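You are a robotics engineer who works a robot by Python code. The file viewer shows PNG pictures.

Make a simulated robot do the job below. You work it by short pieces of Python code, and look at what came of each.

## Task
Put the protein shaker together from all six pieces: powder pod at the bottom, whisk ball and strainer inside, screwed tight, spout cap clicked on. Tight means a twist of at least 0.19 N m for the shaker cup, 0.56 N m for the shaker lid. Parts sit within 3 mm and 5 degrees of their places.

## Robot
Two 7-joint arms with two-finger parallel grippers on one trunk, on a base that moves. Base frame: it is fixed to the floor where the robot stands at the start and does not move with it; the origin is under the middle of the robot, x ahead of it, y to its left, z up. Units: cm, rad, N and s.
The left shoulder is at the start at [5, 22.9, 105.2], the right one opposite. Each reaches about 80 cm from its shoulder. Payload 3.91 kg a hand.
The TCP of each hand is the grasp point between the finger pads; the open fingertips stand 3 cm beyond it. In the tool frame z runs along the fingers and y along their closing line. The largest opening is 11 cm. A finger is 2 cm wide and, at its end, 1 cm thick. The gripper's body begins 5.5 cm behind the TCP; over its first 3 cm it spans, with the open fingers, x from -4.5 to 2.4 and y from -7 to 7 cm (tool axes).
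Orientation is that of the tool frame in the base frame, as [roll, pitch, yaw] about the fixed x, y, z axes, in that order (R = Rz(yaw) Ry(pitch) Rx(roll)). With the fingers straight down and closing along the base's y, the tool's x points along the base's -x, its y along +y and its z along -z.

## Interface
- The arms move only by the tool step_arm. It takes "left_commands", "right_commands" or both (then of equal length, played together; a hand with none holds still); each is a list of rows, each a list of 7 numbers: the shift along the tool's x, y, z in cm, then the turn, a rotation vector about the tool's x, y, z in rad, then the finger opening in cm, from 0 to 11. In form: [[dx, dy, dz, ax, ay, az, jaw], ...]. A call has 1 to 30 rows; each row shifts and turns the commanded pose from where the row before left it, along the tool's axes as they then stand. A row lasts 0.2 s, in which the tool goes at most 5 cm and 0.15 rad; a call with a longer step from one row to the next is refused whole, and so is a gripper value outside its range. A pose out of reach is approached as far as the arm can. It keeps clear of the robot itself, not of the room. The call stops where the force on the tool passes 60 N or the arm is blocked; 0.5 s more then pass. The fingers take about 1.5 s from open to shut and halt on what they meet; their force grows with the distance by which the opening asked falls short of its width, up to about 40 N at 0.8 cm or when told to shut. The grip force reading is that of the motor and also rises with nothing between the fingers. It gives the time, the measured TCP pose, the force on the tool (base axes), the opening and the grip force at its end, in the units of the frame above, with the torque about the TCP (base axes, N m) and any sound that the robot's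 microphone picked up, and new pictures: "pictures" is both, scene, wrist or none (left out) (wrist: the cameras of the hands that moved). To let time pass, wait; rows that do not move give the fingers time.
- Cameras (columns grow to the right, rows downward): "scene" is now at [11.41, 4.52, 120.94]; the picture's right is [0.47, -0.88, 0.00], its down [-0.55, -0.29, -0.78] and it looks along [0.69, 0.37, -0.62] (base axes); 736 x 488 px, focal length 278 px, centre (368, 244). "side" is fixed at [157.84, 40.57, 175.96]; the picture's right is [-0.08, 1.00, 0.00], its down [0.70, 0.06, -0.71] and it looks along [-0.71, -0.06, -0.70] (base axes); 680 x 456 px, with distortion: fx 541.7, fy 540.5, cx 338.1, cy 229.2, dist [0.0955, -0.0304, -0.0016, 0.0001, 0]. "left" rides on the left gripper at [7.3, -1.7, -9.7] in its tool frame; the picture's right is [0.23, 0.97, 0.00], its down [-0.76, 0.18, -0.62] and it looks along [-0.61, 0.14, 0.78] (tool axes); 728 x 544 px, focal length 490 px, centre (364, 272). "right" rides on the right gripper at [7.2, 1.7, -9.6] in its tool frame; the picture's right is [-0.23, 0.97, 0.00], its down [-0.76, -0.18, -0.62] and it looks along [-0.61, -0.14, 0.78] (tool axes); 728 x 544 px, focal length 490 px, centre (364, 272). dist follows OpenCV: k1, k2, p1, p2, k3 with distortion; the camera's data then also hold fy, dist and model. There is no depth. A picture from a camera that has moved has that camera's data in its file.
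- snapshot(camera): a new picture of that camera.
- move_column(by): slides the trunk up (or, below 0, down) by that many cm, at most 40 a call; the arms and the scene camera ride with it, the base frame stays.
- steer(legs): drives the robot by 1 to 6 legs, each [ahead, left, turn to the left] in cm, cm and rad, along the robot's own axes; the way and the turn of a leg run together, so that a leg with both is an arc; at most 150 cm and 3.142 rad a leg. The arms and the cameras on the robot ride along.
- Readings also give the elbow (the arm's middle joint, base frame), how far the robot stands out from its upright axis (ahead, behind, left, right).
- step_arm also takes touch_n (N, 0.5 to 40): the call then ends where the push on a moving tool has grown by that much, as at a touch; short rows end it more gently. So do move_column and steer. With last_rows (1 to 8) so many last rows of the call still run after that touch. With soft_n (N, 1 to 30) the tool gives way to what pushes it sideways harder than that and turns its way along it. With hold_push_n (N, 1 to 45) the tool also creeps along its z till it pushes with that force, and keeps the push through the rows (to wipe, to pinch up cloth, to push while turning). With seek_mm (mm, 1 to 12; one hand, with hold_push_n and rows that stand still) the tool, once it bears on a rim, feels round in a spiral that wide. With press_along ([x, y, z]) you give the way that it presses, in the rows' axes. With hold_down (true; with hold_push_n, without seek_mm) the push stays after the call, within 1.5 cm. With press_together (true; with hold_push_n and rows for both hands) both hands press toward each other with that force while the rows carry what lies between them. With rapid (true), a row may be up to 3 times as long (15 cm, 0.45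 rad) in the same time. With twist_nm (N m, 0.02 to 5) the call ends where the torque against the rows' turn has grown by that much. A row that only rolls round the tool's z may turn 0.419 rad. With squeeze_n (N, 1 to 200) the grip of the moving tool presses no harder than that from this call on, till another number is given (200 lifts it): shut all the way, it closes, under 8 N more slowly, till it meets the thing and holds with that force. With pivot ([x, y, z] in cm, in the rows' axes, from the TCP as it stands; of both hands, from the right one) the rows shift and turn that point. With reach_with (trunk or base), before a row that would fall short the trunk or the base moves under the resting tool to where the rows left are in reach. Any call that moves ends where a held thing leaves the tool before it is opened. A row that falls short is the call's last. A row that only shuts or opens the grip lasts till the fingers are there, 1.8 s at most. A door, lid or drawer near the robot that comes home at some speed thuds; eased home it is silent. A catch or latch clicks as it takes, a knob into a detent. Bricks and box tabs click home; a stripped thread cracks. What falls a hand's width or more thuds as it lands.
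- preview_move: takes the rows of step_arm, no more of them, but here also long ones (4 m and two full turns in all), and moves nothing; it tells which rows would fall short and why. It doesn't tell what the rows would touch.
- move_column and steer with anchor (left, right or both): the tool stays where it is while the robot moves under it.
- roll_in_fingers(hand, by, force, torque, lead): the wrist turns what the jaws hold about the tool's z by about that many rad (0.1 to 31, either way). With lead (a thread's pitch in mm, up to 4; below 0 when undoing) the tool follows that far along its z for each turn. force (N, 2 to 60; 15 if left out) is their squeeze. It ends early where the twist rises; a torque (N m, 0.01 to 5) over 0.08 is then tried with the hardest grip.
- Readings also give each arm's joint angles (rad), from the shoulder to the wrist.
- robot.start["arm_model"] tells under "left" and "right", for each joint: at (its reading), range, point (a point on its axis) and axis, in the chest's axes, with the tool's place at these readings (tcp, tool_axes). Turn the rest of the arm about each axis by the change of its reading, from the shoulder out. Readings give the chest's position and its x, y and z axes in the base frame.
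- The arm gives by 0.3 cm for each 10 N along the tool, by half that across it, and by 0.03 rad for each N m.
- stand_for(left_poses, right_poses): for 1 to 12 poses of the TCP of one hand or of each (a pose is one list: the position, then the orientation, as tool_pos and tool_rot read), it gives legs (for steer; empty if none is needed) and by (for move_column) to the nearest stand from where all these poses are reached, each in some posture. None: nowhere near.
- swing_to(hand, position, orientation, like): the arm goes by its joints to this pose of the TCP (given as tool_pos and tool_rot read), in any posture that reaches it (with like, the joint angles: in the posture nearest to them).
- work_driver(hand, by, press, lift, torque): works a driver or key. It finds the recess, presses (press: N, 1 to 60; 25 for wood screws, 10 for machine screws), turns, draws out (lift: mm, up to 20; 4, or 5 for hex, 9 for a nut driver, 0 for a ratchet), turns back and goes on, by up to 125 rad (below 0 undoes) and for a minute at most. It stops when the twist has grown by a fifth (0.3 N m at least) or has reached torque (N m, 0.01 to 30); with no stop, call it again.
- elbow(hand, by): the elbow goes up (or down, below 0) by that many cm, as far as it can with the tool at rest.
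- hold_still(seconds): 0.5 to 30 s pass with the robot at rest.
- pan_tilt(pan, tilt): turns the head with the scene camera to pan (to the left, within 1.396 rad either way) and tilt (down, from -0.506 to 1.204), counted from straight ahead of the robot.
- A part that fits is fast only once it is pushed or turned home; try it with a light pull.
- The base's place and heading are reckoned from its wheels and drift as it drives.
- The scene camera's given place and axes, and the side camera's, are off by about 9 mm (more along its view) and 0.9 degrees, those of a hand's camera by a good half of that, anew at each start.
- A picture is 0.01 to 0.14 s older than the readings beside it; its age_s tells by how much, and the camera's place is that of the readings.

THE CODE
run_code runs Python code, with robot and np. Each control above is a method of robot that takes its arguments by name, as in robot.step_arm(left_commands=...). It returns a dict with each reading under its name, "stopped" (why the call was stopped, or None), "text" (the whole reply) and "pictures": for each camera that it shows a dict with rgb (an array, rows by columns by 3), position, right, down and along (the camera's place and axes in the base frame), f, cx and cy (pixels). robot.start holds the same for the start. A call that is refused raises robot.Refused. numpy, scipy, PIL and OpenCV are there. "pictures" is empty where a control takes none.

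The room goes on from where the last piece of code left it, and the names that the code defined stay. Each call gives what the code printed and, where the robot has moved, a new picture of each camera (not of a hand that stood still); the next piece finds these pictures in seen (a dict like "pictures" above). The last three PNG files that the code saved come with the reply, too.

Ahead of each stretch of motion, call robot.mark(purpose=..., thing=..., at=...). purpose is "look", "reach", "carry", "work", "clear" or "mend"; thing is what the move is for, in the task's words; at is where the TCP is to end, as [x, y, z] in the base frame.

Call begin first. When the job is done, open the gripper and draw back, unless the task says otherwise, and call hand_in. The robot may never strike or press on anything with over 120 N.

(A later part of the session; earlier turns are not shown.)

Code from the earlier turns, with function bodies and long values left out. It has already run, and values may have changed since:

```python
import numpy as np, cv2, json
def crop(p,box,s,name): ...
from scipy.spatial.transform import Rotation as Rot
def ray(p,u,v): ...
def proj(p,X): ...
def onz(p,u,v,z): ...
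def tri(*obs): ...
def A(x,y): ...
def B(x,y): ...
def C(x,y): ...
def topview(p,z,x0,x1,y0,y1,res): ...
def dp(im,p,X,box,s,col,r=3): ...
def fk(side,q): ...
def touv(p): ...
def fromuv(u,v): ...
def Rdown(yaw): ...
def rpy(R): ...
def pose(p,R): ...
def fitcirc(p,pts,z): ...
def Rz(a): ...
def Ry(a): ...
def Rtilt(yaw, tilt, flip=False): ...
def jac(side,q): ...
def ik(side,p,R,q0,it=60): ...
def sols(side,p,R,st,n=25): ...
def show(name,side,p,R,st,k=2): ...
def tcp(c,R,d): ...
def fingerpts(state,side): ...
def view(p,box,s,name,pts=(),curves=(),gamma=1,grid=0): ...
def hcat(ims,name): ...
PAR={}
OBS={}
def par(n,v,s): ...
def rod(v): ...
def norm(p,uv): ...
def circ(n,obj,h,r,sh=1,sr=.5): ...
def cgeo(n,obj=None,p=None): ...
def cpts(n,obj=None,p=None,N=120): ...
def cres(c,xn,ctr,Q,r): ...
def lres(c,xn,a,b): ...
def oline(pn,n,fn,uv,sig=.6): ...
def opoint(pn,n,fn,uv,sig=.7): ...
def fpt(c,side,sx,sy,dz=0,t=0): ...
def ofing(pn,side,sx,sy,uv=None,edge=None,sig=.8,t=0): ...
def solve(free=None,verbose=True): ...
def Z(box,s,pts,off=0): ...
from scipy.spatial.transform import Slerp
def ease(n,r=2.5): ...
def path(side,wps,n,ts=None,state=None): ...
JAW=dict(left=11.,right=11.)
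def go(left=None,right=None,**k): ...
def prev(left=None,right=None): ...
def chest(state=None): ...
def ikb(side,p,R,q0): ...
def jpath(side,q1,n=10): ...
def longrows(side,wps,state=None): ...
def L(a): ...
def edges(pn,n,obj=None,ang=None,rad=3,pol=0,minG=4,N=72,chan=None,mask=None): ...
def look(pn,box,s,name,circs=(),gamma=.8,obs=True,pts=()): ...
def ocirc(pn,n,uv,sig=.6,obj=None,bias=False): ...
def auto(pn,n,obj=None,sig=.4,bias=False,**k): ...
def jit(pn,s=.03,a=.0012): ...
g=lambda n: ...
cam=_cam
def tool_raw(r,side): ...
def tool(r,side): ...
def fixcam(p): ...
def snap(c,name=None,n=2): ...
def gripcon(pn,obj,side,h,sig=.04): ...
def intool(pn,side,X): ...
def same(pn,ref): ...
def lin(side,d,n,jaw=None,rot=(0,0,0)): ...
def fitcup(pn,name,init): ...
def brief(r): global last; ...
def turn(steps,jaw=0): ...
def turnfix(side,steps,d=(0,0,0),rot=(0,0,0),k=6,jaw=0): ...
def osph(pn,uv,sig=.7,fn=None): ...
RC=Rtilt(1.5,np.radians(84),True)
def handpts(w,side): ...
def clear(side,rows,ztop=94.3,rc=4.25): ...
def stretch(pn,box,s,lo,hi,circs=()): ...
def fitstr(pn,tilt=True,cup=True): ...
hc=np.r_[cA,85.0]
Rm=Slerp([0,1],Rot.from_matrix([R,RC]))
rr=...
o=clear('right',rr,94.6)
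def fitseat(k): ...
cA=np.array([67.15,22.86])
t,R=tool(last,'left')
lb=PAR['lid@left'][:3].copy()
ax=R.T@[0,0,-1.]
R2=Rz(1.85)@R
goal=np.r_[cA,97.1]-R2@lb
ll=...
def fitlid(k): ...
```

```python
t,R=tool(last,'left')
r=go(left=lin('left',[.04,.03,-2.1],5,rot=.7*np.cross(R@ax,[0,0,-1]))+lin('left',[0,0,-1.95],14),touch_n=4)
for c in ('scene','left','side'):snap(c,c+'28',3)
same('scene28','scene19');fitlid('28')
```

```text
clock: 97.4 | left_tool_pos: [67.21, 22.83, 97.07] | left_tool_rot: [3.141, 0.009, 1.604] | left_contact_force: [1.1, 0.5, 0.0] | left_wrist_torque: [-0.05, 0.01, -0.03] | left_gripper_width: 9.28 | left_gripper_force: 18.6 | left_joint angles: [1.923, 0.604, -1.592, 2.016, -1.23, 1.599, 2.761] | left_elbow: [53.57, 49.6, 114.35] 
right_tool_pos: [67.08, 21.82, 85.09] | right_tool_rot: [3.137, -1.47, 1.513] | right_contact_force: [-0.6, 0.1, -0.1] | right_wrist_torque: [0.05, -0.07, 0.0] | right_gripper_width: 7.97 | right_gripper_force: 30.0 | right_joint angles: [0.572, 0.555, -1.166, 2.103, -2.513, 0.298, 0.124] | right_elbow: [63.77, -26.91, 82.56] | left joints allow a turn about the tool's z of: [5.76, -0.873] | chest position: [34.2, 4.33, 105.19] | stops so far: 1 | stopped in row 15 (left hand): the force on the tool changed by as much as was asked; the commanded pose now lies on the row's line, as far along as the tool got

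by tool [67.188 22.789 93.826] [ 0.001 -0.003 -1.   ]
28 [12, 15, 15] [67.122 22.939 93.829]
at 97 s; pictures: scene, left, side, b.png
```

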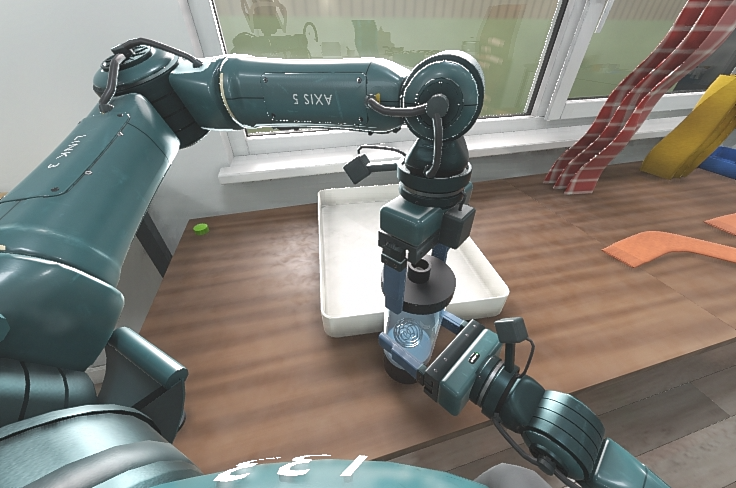

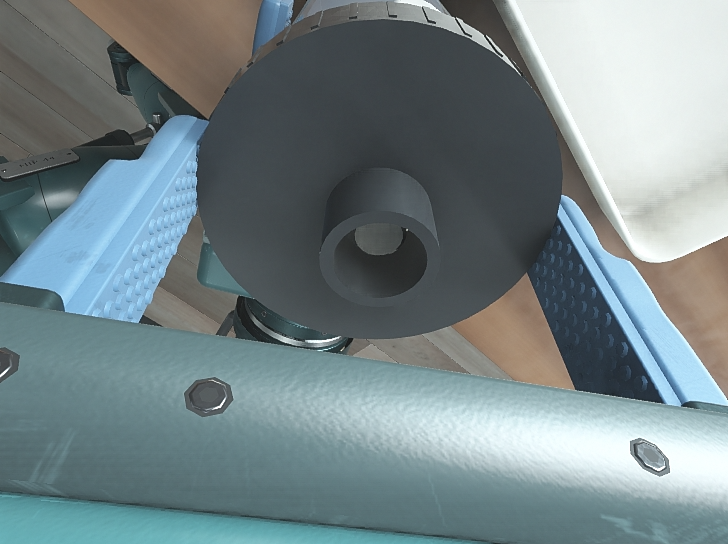

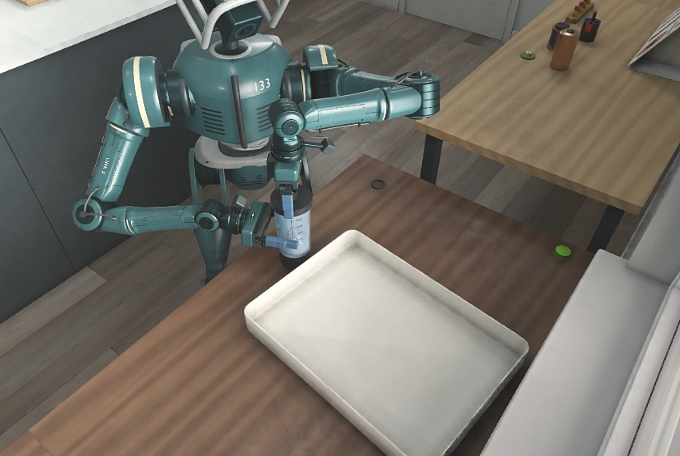

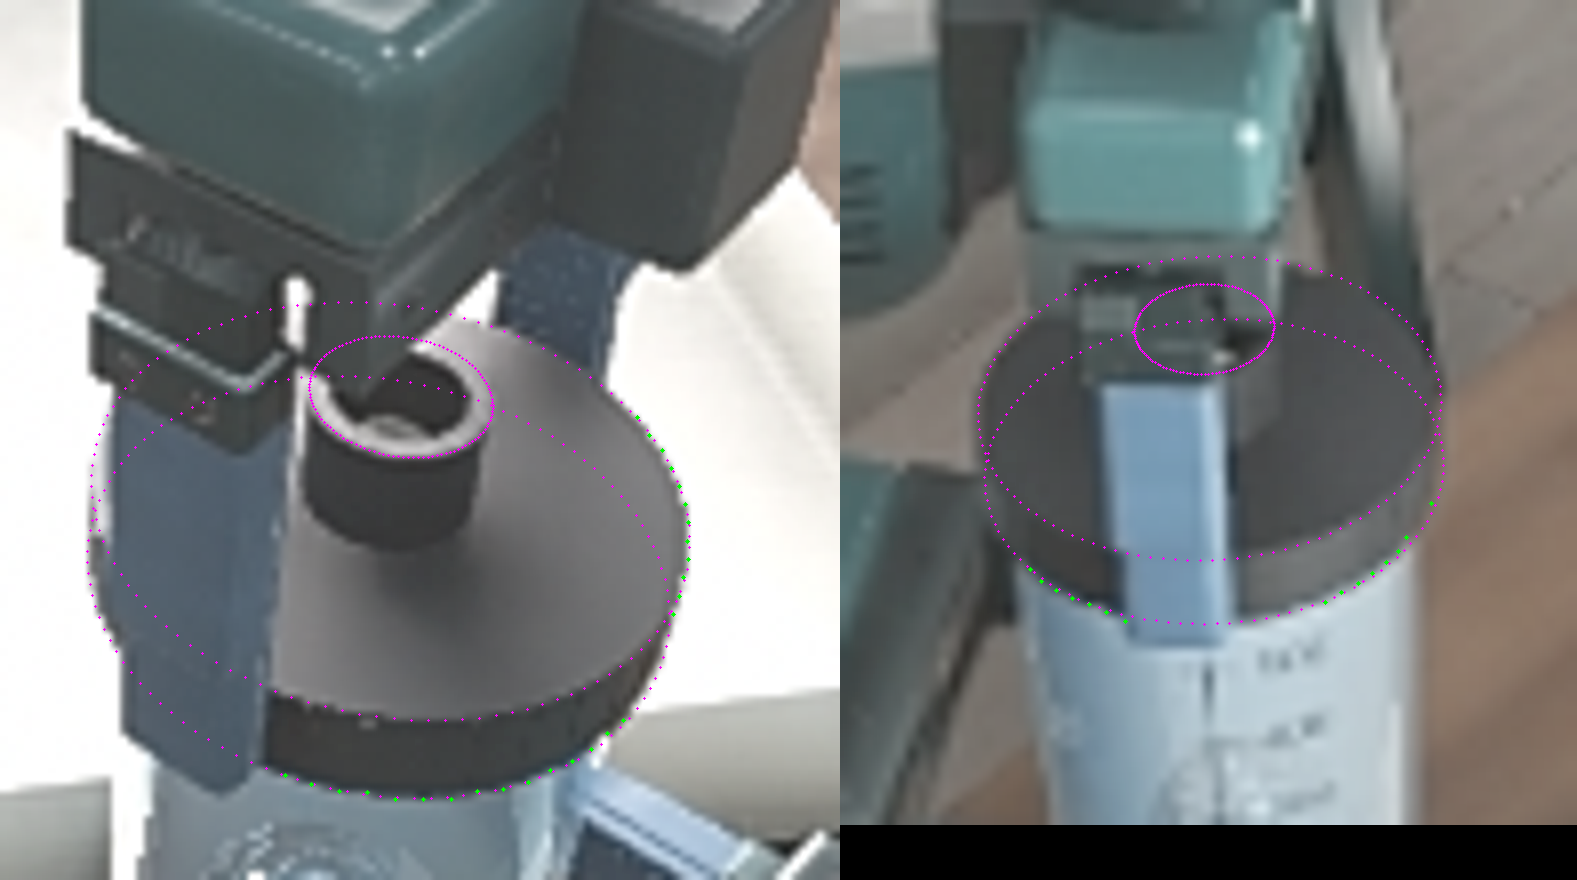

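```python
robot.mark(purpose='work',thing='shaker lid',at=L([*cA,96.6]))
t28,R=tool(last,'left')
r=go(left=turn([0,.06]+[.148]*24+[.06]),hold_push_n=4,twist_nm=.5)
for c in ('scene','left','side'):snap(c,c+'29',3)
same('scene29','scene19');t,R=tool(last,'left');print(t+R@lb,R@ax)
hcat([look('left'+k,(310,195,450,315),5,None,[],gamma=.6) for k in('28','29')],'a.png')
```

```text
clock: 103.2 | left_tool_pos: [67.24, 22.8, 96.77] | left_tool_rot: [-3.139, 0.008, -2.068] | left_contact_force: [1.0, 1.8, 5.7] | left_wrist_torque: [0.03, 0.02, 0.1] | left_gripper_width: 9.28 | left_gripper_force: 18.4 | left_joint angles: [1.625, 0.564, -1.269, 2.021, -1.388, 1.848, -0.84] | left_elbow: [55.91, 49.36, 107.1] 
right_tool_pos: [67.05, 21.79, 85.08] | right_tool_rot: [3.132, -1.472, 1.513] | right_contact_force: [-1.1, -1.1, 1.0] | right_wrist_torque: [0.05, -0.07, -0.1] | right_gripper_width: 7.97 | right_gripper_force: 30.1 | right_joint angles: [0.565, 0.555, -1.162, 2.103, -2.519, 0.298, 0.124] | right_elbow: [63.6, -26.84, 82.6] | left joints allow a turn about the tool's z of: [2.094, -3.84] | chest position: [34.19, 4.33, 105.19] | stops so far: 1

[67.211 22.885 93.522] [ 0.004 -0.    -1.   ]
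at 103 s; pictures: scene, left, side, a.png
```

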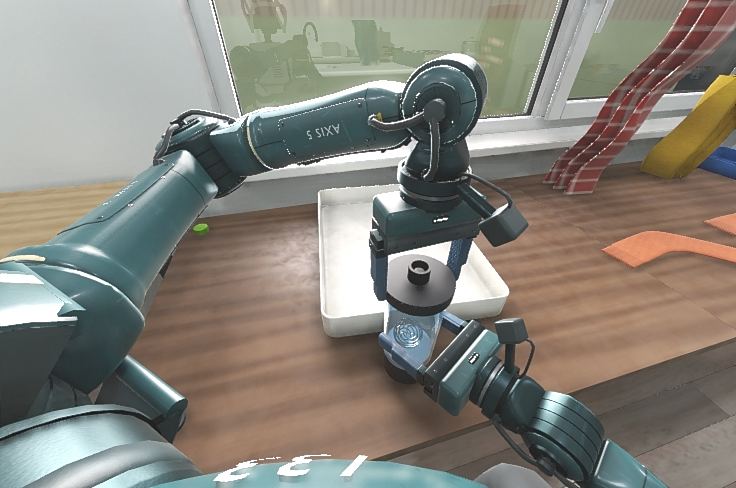

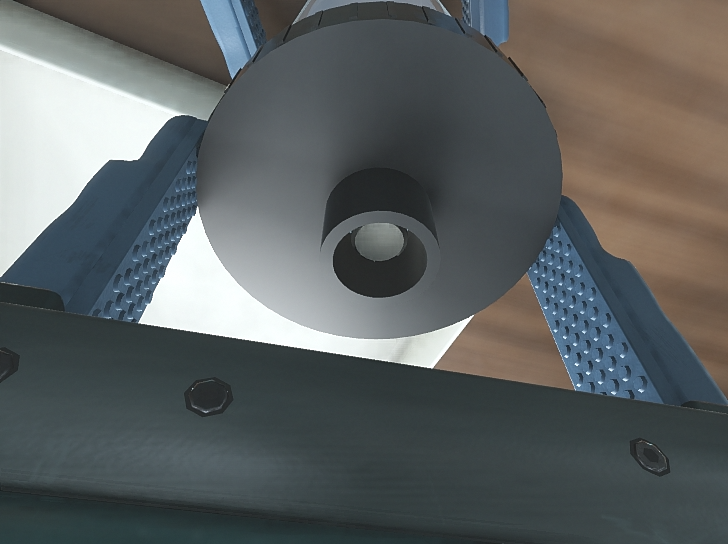

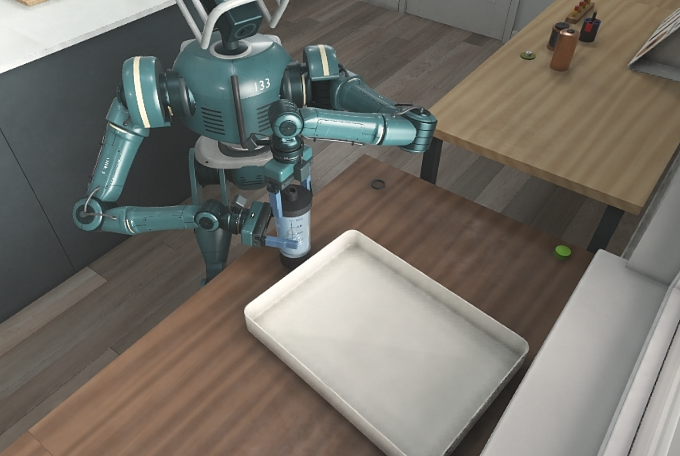

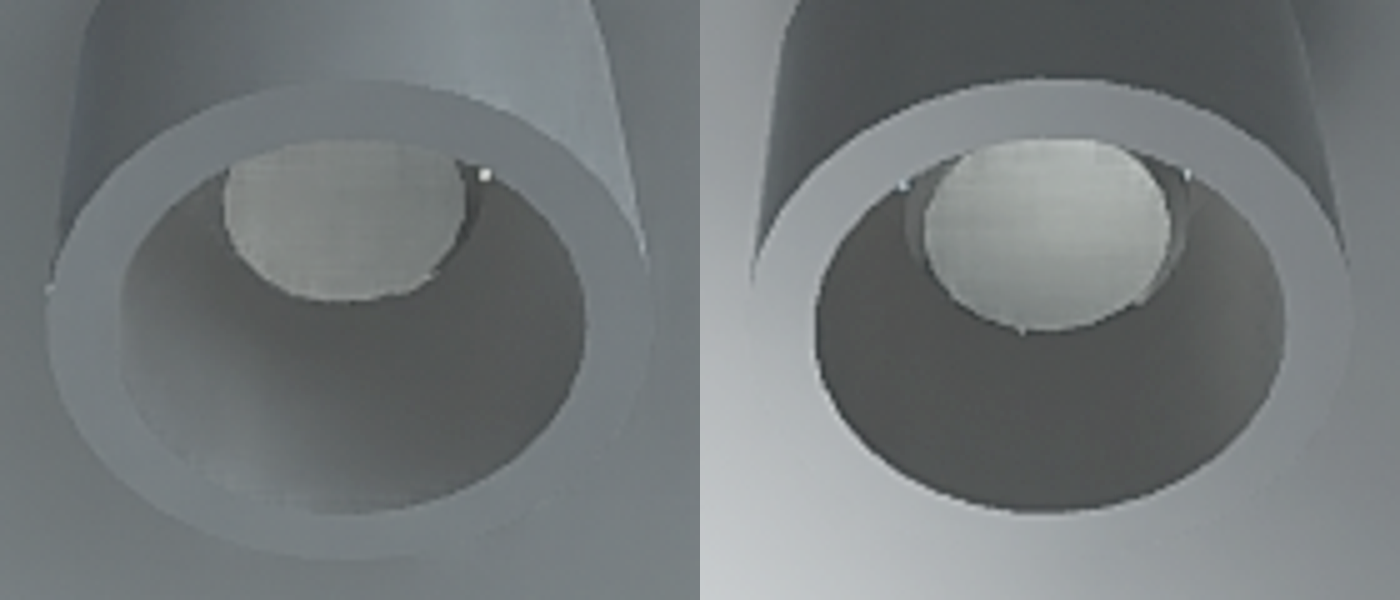

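```python
r=go(left=turn([.05]+[.08]*23+[.06]),hold_push_n=3,twist_nm=.4)
for c in ('scene','left','side'):snap(c,c+'30',3)
t,R=tool(last,'left');print(t+R@lb,R@ax)
```

```text
clock: 108.8 | left_tool_pos: [67.27, 22.97, 96.69] | left_tool_rot: [-3.141, 0.01, 2.268] | left_contact_force: [0.9, -1.7, 3.3] | left_wrist_torque: [0.0, 0.01, 0.1] | left_gripper_width: 9.28 | left_gripper_force: 18.4 | left_joint angles: [1.518, 0.538, -1.15, 2.023, -1.438, 1.934, -2.775] | left_elbow: [56.26, 48.95, 104.83] 
right_tool_pos: [67.06, 21.83, 85.08] | right_tool_rot: [-3.141, -1.467, 1.502] | right_contact_force: [-0.3, 0.7, -0.2] | right_wrist_torque: [-0.05, -0.04, -0.07] | right_gripper_width: 7.97 | right_gripper_force: 30.4 | right_joint angles: [0.569, 0.553, -1.162, 2.103, -2.517, 0.304, 0.126] | right_elbow: [63.57, -26.71, 82.27] | left joints allow a turn about the tool's z of: [0.175, -6.283] | chest position: [34.19, 4.33, 105.19] | stops so far: 1

[67.259 22.871 93.463] [ 0.003 -0.004 -1.   ]
at 109 s; pictures: scene, left, side
```

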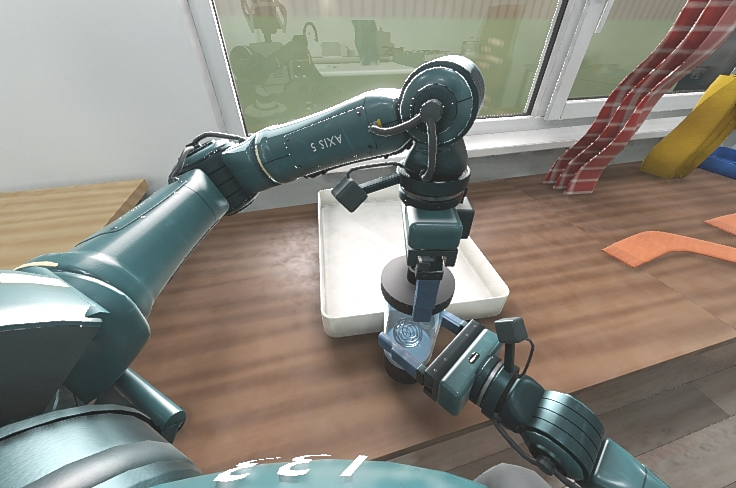

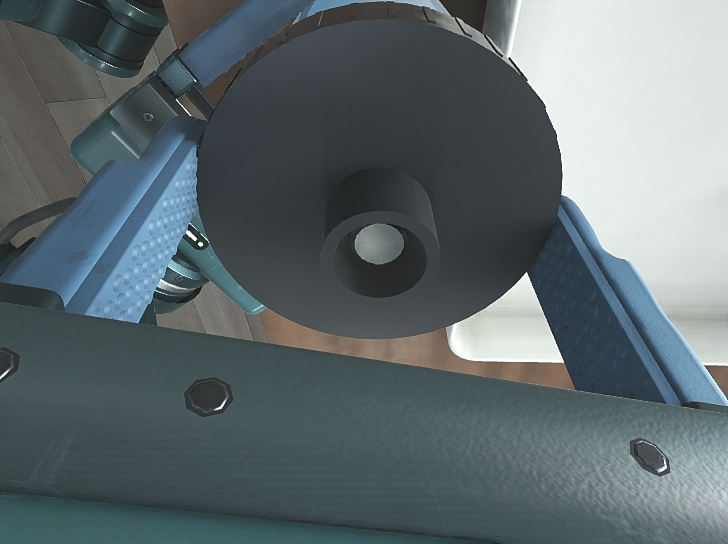

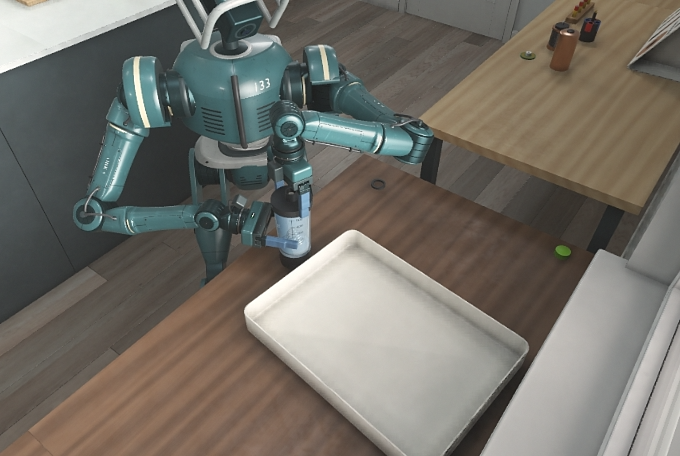

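```python
t,R=tool(last,'left');lev=R.T@np.cross(R[:,2],[0,0,-1]);d=R.T@np.array([67.18-t[0],22.86-t[1],0.])
rows=[[0,0,0,0,0,0,10.3],[float(d[0]),float(d[1]),0,float(lev[0]),float(lev[1]),-.14,10.3]]+[[0,0,0,0,0,-.41,10.3]]*10+[[0,0,0,0,0,-.15,10.3]]
r=go(left=rows)
t,R=tool(last,'left');print(t,R[:,2]);ax=R.T@[0,0,-1.]
snap('left','left31')
def lidintool(pn):
    par('lid2@left',[0,0,3.2,-ax[1],ax[0]],np.array([.5,.5,.3,.004,.004]))
    for it in range(2):
        auto(pn,'lid_top','lid2@left',pol=0,rad=7-3*it,ang=(110,260),minG=6);auto(pn,'spout_in','lid2@left',pol=1,rad=7-3*it,minG=2,ang=(-110,110))
        solve(['lid2@left'],False)
    print(pn,PAR['lid2@left'],[(len(o[2]),o[0](cam(pn)).std().round(2)) for k,o in OBS.items() if k[0]==pn])
    for kk in [kk for kk in OBS if kk[0]==pn]:OBS.pop(kk)
    return PAR['lid2@left'][:3].copy()
circ('spout_in','lid',PAR['spout'][0],1.08,.01);auto('left26','spout_in','lid@left',pol=1,rad=4,minG=2);solve(['spout_in'],False)
lb=lidintool('left31');assert np.linalg.norm(lb[:2])<.3
r=go(left=([[float(lb[0]),float(lb[1]),0,0,0,0,10.0]] if np.linalg.norm(lb[:2])>.07 else [])+[[0,0,0,0,0,0,0]],squeeze_n=25)
r=go(left=turn([.03]+[.08]*29),hold_push_n=3,twist_nm=.5)
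t,R=tool(last,'left');print(t+R@[0,0,lb[2]],R@ax)
```

```text
clock: 112.0 | left_tool_pos: [67.1, 22.89, 96.65] | left_tool_rot: [3.137, 0.001, 0.377] | left_contact_force: [0.6, 0.5, 0.3] | left_wrist_torque: [0.0, -0.02, 0.03] | left_gripper_width: 10.3 | left_gripper_force: 0.0 | left_joint angles: [1.99, 0.599, -1.676, 2.021, -1.199, 1.539, 1.517] | left_elbow: [52.51, 49.24, 115.67] 
right_tool_pos: [67.08, 21.82, 85.07] | right_tool_rot: [-3.119, -1.469, 1.484] | right_contact_force: [1.0, -0.2, 0.3] | right_wrist_torque: [0.06, -0.03, -0.01] | right_gripper_width: 7.97 | right_gripper_force: 29.5 | right_joint angles: [0.571, 0.555, -1.164, 2.105, -2.512, 0.302, 0.124] | right_elbow: [63.89, -26.5, 82.4] | left joints allow a turn about the tool's z of: [4.538, -2.094] | chest position: [34.32, 4.38, 105.06] | stops so far: 1

[67.073 22.851 96.717] [-0.    -0.005 -1.   ]
left31 [0.062 0.013 3.225 0.004 0.004] [(21, np.float64(0.42)), (45, np.float64(0.42))]
clock: 112.8 | left_tool_pos: [67.1, 22.89, 96.66] | left_tool_rot: [3.137, 0.002, 0.372] | left_contact_force: [0.1, -0.9, -0.8] | left_mean force: [-0.07, 0.03, -0.15] | left_wrist_torque: [-0.01, -0.01, 0.07] | left_gripper_width: 9.33 | left_gripper_force: 22.6 | left_joint angles: [1.988, 0.599, -1.676, 2.021, -1.201, 1.539, 1.511] | left_elbow: [52.51, 49.24, 115.67] 
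right_tool_pos: [67.08, 21.82, 85.07] | right_tool_rot: [-3.117, -1.467, 1.479] | right_contact_force: [0.0, -0.9, -0.1] | right_mean force: [0.43, -0.05, 0.13] | right_wrist_torque: [0.04, 0.04, -0.08] | right_gripper_width: 7.97 | right_gripper_force: 30.2 | right_joint angles: [0.567, 0.553, -1.161, 2.105, -2.513, 0.304, 0.126] | right_elbow: [63.69, -26.7, 82.38] | left joints allow a turn about the tool's z of: [4.538, -2.094] | chest position: [34.32, 4.38, 105.06] | stops so far: 1

clock: 119.2 | left_tool_pos: [67.27, 22.79, 96.51] | left_tool_rot: [3.14, 0.006, -1.969] | left_contact_force: [2.9, 1.9, 2.9] | left_wrist_torque: [0.17, -0.13, 0.12] | left_gripper_width: 9.32 | left_gripper_force: 23.2 | left_joint angles: [1.758, 0.59, -1.422, 2.019, -1.323, 1.733, -0.768] | left_elbow: [54.73, 49.33, 110.36] 
right_tool_pos: [67.03, 21.78, 85.08] | right_tool_rot: [3.134, -1.47, 1.513] | right_contact_force: [-2.8, -1.7, -0.7] | right_wrist_torque: [0.03, -0.06, -0.11] | right_gripper_width: 7.97 | right_gripper_force: 30.2 | right_joint angles: [0.567, 0.555, -1.161, 2.107, -2.517, 0.304, 0.124] | right_elbow: [63.47, -26.8, 82.45] | left joints allow a turn about the tool's z of: [2.269, -4.363] | chest position: [34.31, 4.38, 105.06] | stops so far: 1

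[67.229 22.901 93.376] [ 0.005  0.003 -1.   ]
at 119 s; pictures: scene, left, side
```

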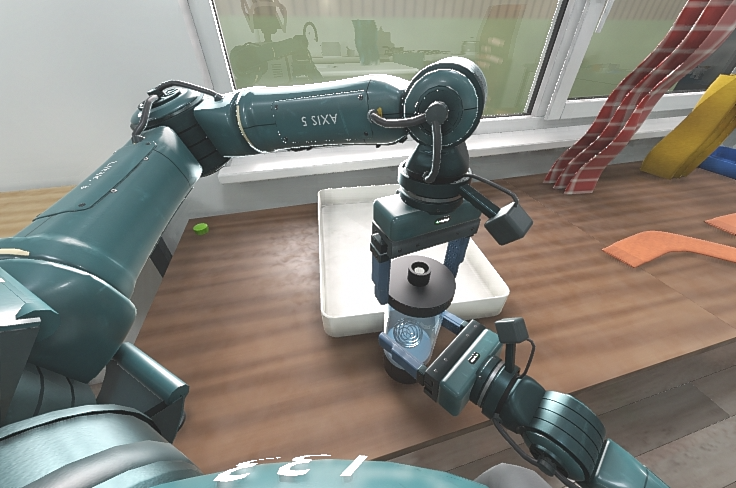

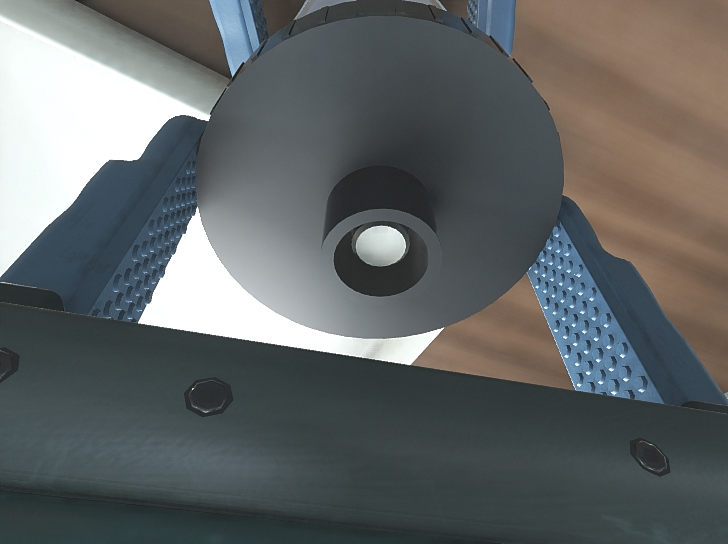

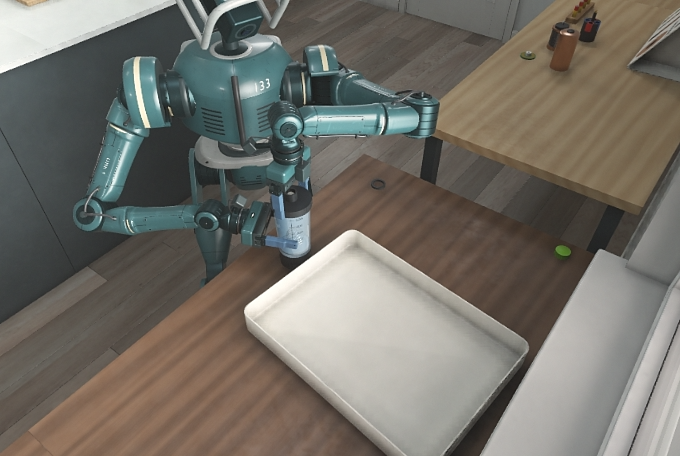

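```python
t,R=tool(last,'left')
r=go(left=turnfix('left',[.04]+[.07]*29,d=[.05,.03,0],rot=.7*np.cross(R@ax,[0,0,-1])),hold_push_n=3,twist_nm=.5)
t,R=tool(last,'left');print(t+R@[0,0,lb[2]],R@ax)
```

```text
clock: 124.2 | left_tool_pos: [67.25, 22.9, 96.33] | left_tool_rot: [3.138, 0.002, 2.87] | left_contact_force: [0.0, 1.4, 0.3] | left_wrist_torque: [0.03, 0.02, -0.25] | left_gripper_width: 9.32 | left_gripper_force: 22.3 | left_joint angles: [1.642, 0.569, -1.299, 2.018, -1.379, 1.824, -2.192] | left_elbow: [55.54, 49.4, 107.5] 
right_tool_pos: [67.03, 21.85, 85.08] | right_tool_rot: [-3.126, -1.466, 1.483] | right_contact_force: [-0.7, 1.3, 0.4] | right_wrist_torque: [0.0, 0.05, 0.32] | right_gripper_width: 7.97 | right_gripper_force: 29.9 | right_joint angles: [0.562, 0.55, -1.155, 2.108, -2.52, 0.314, 0.127] | right_elbow: [63.52, -26.73, 82.21] | left joints allow a turn about the tool's z of: [0.698, -5.76] | chest position: [34.32, 4.38, 105.05] | stops so far: 1 | stopped in row 23 (left hand): the torque grew by the amount asked; the commanded pose is now the measured one

[67.249 22.861 93.194] [-0.002 -0.001 -1.   ]
at 124 s; pictures: scene, left, side
```

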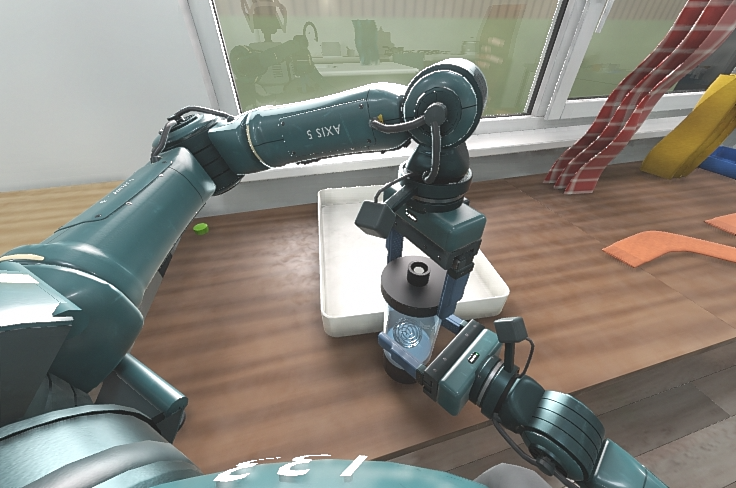

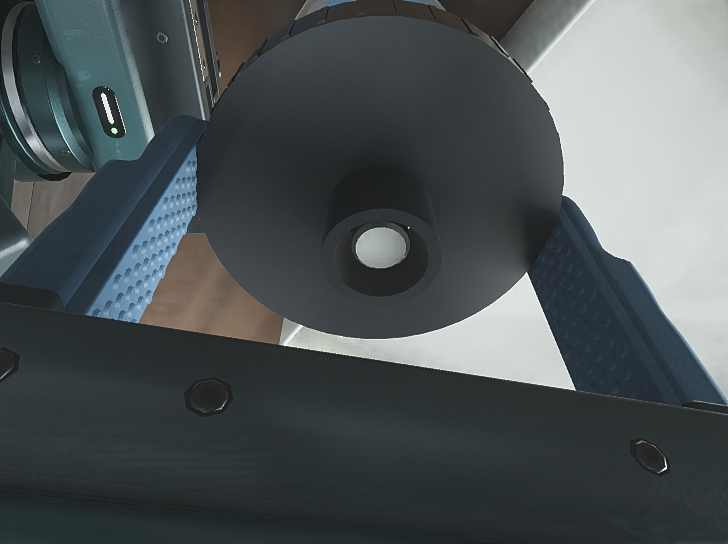

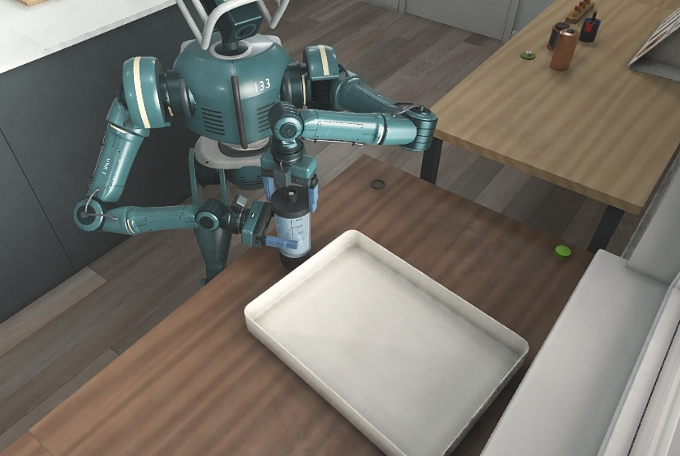

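```python
r=go(left=turn([.015]*5+[0,0]),twist_nm=1.35)
for i in range(3):
    tq=(r['left_wrist_torque'][2]-r['right_wrist_torque'][2])/2
    if tq>.74 or r['stopped'] or 'crack' in r['text']:break
    da=min((.84-tq)/13,.04)
    r=go(left=turn([da/3]*3+[0,0]),twist_nm=1.1-tq)
```

```text
clock: 126.5 | left_tool_pos: [67.22, 22.83, 96.46] | left_tool_rot: [3.141, 0.007, 2.831] | left_contact_force: [2.6, -1.8, -0.4] | left_mean force: [2.03, -1.6, -0.15] | left_wrist_torque: [-0.05, -0.07, 0.75] | left_gripper_width: 9.32 | left_gripper_force: 21.8 | left_joint angles: [1.695, 0.585, -1.356, 2.018, -1.356, 1.775, -2.244] | left_elbow: [55.07, 49.76, 108.88] 
right_tool_pos: [67.12, 21.85, 85.1] | right_tool_rot: [3.116, -1.466, 1.492] | right_contact_force: [-1.8, 2.5, 0.0] | right_mean force: [-2.33, 1.93, 0.38] | right_wrist_torque: [-0.06, -0.07, -0.75] | right_gripper_width: 7.97 | right_gripper_force: 30.1 | right_joint angles: [0.508, 0.527, -1.11, 2.121, -2.578, 0.356, 0.138] | right_elbow: [62.5, -26.22, 81.2] | left joints allow a turn about the tool's z of: [0.698, -5.411] | chest position: [34.31, 4.37, 105.05] | stops so far: 1
at 127 s; pictures: scene, side
```

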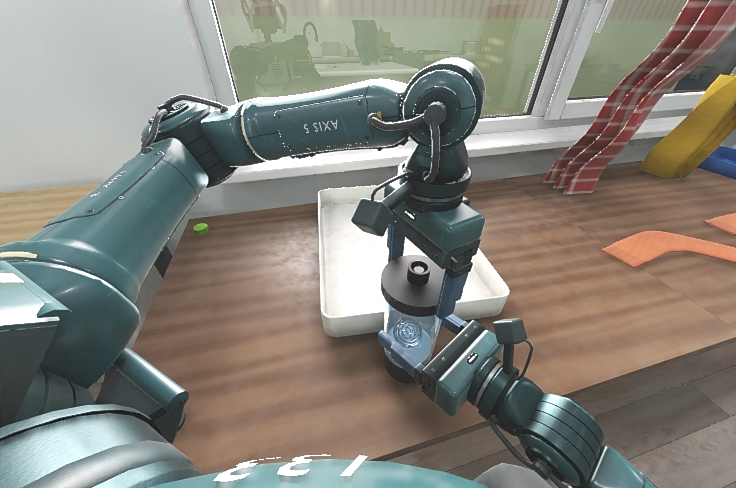

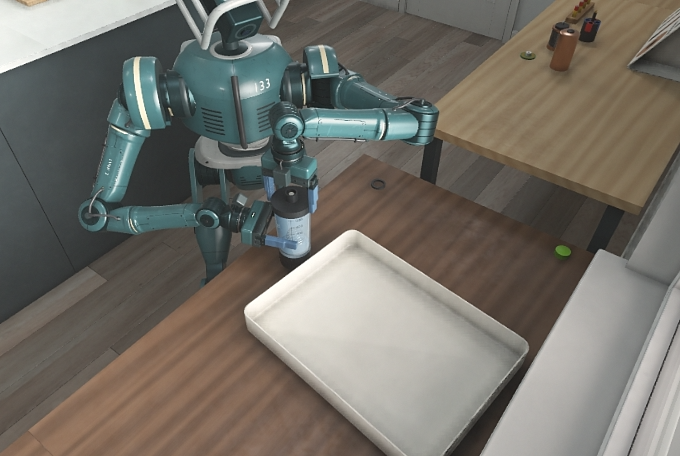

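```python
ZT=PAR['zt'][0];print(PAR['cap'],PAR['cap_top'],ZT)
cg=np.r_[PAR['cap'],ZT+.95];Rk=Rtilt(1.18,.4);t,R=tool(last,'left')
sp=np.r_[67.2,22.86,96.7]
for hd in (.2,-.2,-.5):
    R2=Rtilt(hd,.4)
    prev(longrows('left',[(t+[0,0,5.5],R,10.5),([63,50,97],Rtilt(.5,.2),7),(tcp(cg,Rk,8),Rk,6),(tcp(cg,Rk,2.63),Rk,6),(tcp(cg,Rk,7),Rk,4),(tcp(sp,R2,2.63)+[0,0,3],R2,4),(tcp(sp,R2,2.63),R2,4)]))
JAW['left']=10.6
ll=[[0,0,0,0,0,0,10.6]]+path('left',[(t+[0,.3,5.3],Rz(.1)@R,10.6),([65,42,99],Rtilt(.35,.15),8.5),(tcp(cg,Rk,8),Rk,6)],21,ts=[.11,.38,1])
clear('left',ll,95,4.75);prev(ll)
print(ikb('left',tcp(cg,Rk,2.63),Rk,[1.2,1.1,-1.1,.7,-1.9,1.1,-2.5]))
```

```text
[59.586 88.989] [1.398 1.787] 74.91819142546842
every row is in reach
every row is in reach
every row is in reach
left max step 4.81 cm 0.111 rad
left cup/tray/table
 [[ 0.5  0.5  2.2  3.8  3.6  3.1  2.5  3.9  7.8  9.8 13.2 16.7 20.2 23.8 26.5 29.3 32.3 35.3 38.4 41.5 44.  45.2]
 [12.8 14.  16.5 18.1 17.9 17.4 16.8 16.1 15.3 14.5 13.6 12.6 11.5 10.3 10.6 13.  13.8 16.2 18.7 21.2 23.2 24.1]
 [18.5 19.7 22.2 23.8 23.6 23.1 22.5 21.8 21.  20.2 19.3 18.3 17.2 16.  14.7 13.4 11.9 10.4  8.8  7.   5.7  5.1]]
every row is in reach
(array([ 1.093,  1.196, -1.115,  0.669, -1.839,  1.071, -2.732]), array([[ 34.903,  21.563, 105.05 ],
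       [ 33.245,  27.786, 105.05 ],
       [ 33.936,  36.926, 103.49 ],
       [ 37.539,  58.111,  99.853],
       [ 42.565,  66.408,  98.404],
       [ 56.377,  81.197,  95.792],
       [ 57.192,  83.175,  90.726]]))
at 127 s; pictures: scene, side
```

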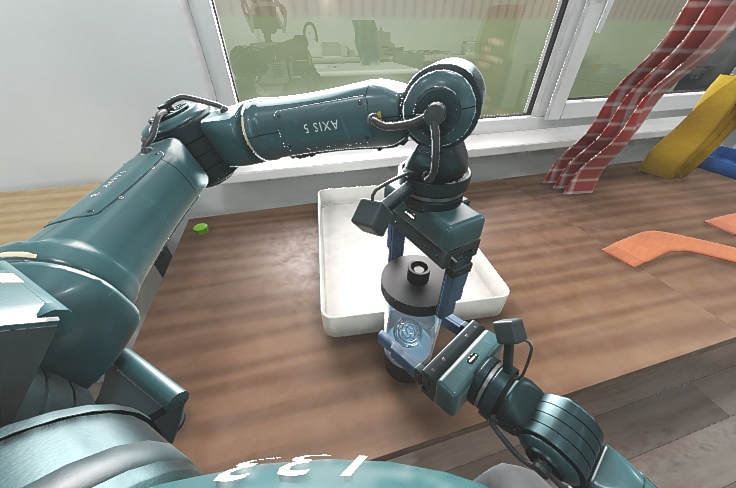

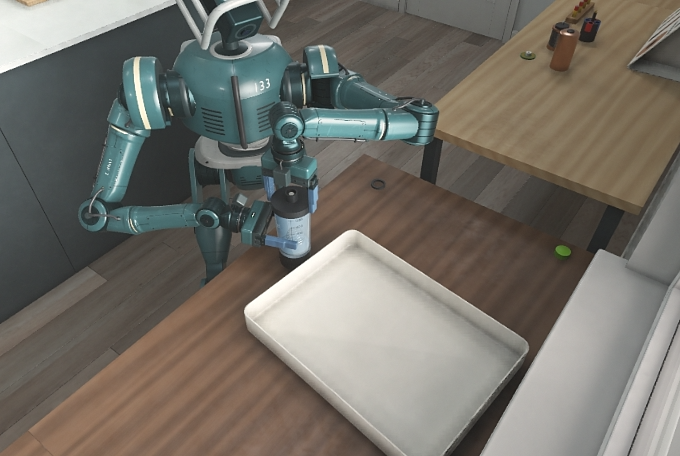

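```python
robot.mark(purpose='reach',thing='spout cap',at=L(tcp(cg,Rk,2.63)))
r=go(left=[[0,0,0,0,0,0,10.6]]);t,R=tool(last,'left')
ll=path('left',[(t+[0,.3,5.5],Rz(.1)@R,10.6),([65,42,99],Rtilt(.35,.15),8.5),(tcp(cg,Rk,7.5),Rk,6)],22,ts=[.11,.38,1])
r=go(left=ll)
for c in ('scene','left','side'):snap(c,c+'32',3)
jit('left32',.06,.001);jit('scene32',.06,.001)
look('left32',(280,30,470,200),6,'a.png',['cap_top','cap_bot'])
par('lidF',[67.18,22.87,93.22],np.array([.3,.3,.08]))
cc=[(n,'lidF') for n in('lid_top','lid_bot','spout')]
hcat([look('scene32',(370,240,470,390),7,None,cc,gamma=.8),look('side32',(258,170,325,275),10,None,cc,gamma=.8)],'b.png')
```

```text
clock: 127.1 | left_tool_pos: [67.19, 22.87, 96.46] | left_tool_rot: [3.139, -0.002, 2.811] | left_contact_force: [-0.6, -0.5, -0.3] | left_mean force: [0.93, -0.65, 0.13] | left_wrist_torque: [0.0, -0.01, -0.03] | left_gripper_width: 10.64 | left_gripper_force: 0.1 | left_joint angles: [1.695, 0.579, -1.358, 2.016, -1.353, 1.782, -2.267] | left_elbow: [55.28, 49.73, 109.14] 
right_tool_pos: [67.07, 21.85, 85.08] | right_tool_rot: [-3.124, -1.468, 1.475] | right_contact_force: [0.1, 0.9, 0.0] | right_mean force: [-1.28, 1.18, 0.38] | right_wrist_torque: [0.11, 0.06, 0.01] | right_gripper_width: 7.97 | right_gripper_force: 29.6 | right_joint angles: [0.546, 0.545, -1.143, 2.11, -2.534, 0.323, 0.129] | right_elbow: [62.97, -26.51, 81.97] | left joints allow a turn about the tool's z of: [0.698, -5.411] | chest position: [34.32, 4.38, 105.05] | stops so far: 1

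left max step 4.56 cm 0.110 rad
clock: 132.1 | left_tool_pos: [58.83, 86.27, 82.45] | left_tool_rot: [-3.135, 0.403, -1.96] | left_contact_force: [0.4, -0.1, 0.0] | left_wrist_torque: [0.0, 0.0, 0.0] | left_gripper_width: 6.04 | left_gripper_force: 0.1 | left_joint angles: [1.524, 1.333, -1.71, 0.901, -1.665, 1.063, -2.597] | left_elbow: [34.51, 58.82, 104.32] 
right_tool_pos: [67.05, 21.82, 85.08] | right_tool_rot: [-3.132, -1.467, 1.483] | right_contact_force: [-0.2, -0.6, 0.5] | right_wrist_torque: [0.01, 0.03, 0.04] | right_gripper_width: 7.97 | right_gripper_force: 29.7 | right_joint angles: [0.545, 0.545, -1.141, 2.112, -2.536, 0.325, 0.129] | right_elbow: [62.97, -26.51, 81.97] | left joints allow a turn about the tool's z of: [0.349, -5.585] | chest position: [34.32, 4.37, 105.08] | stops so far: 1
at 132 s; pictures: scene, left, side, a.png, b.png
```

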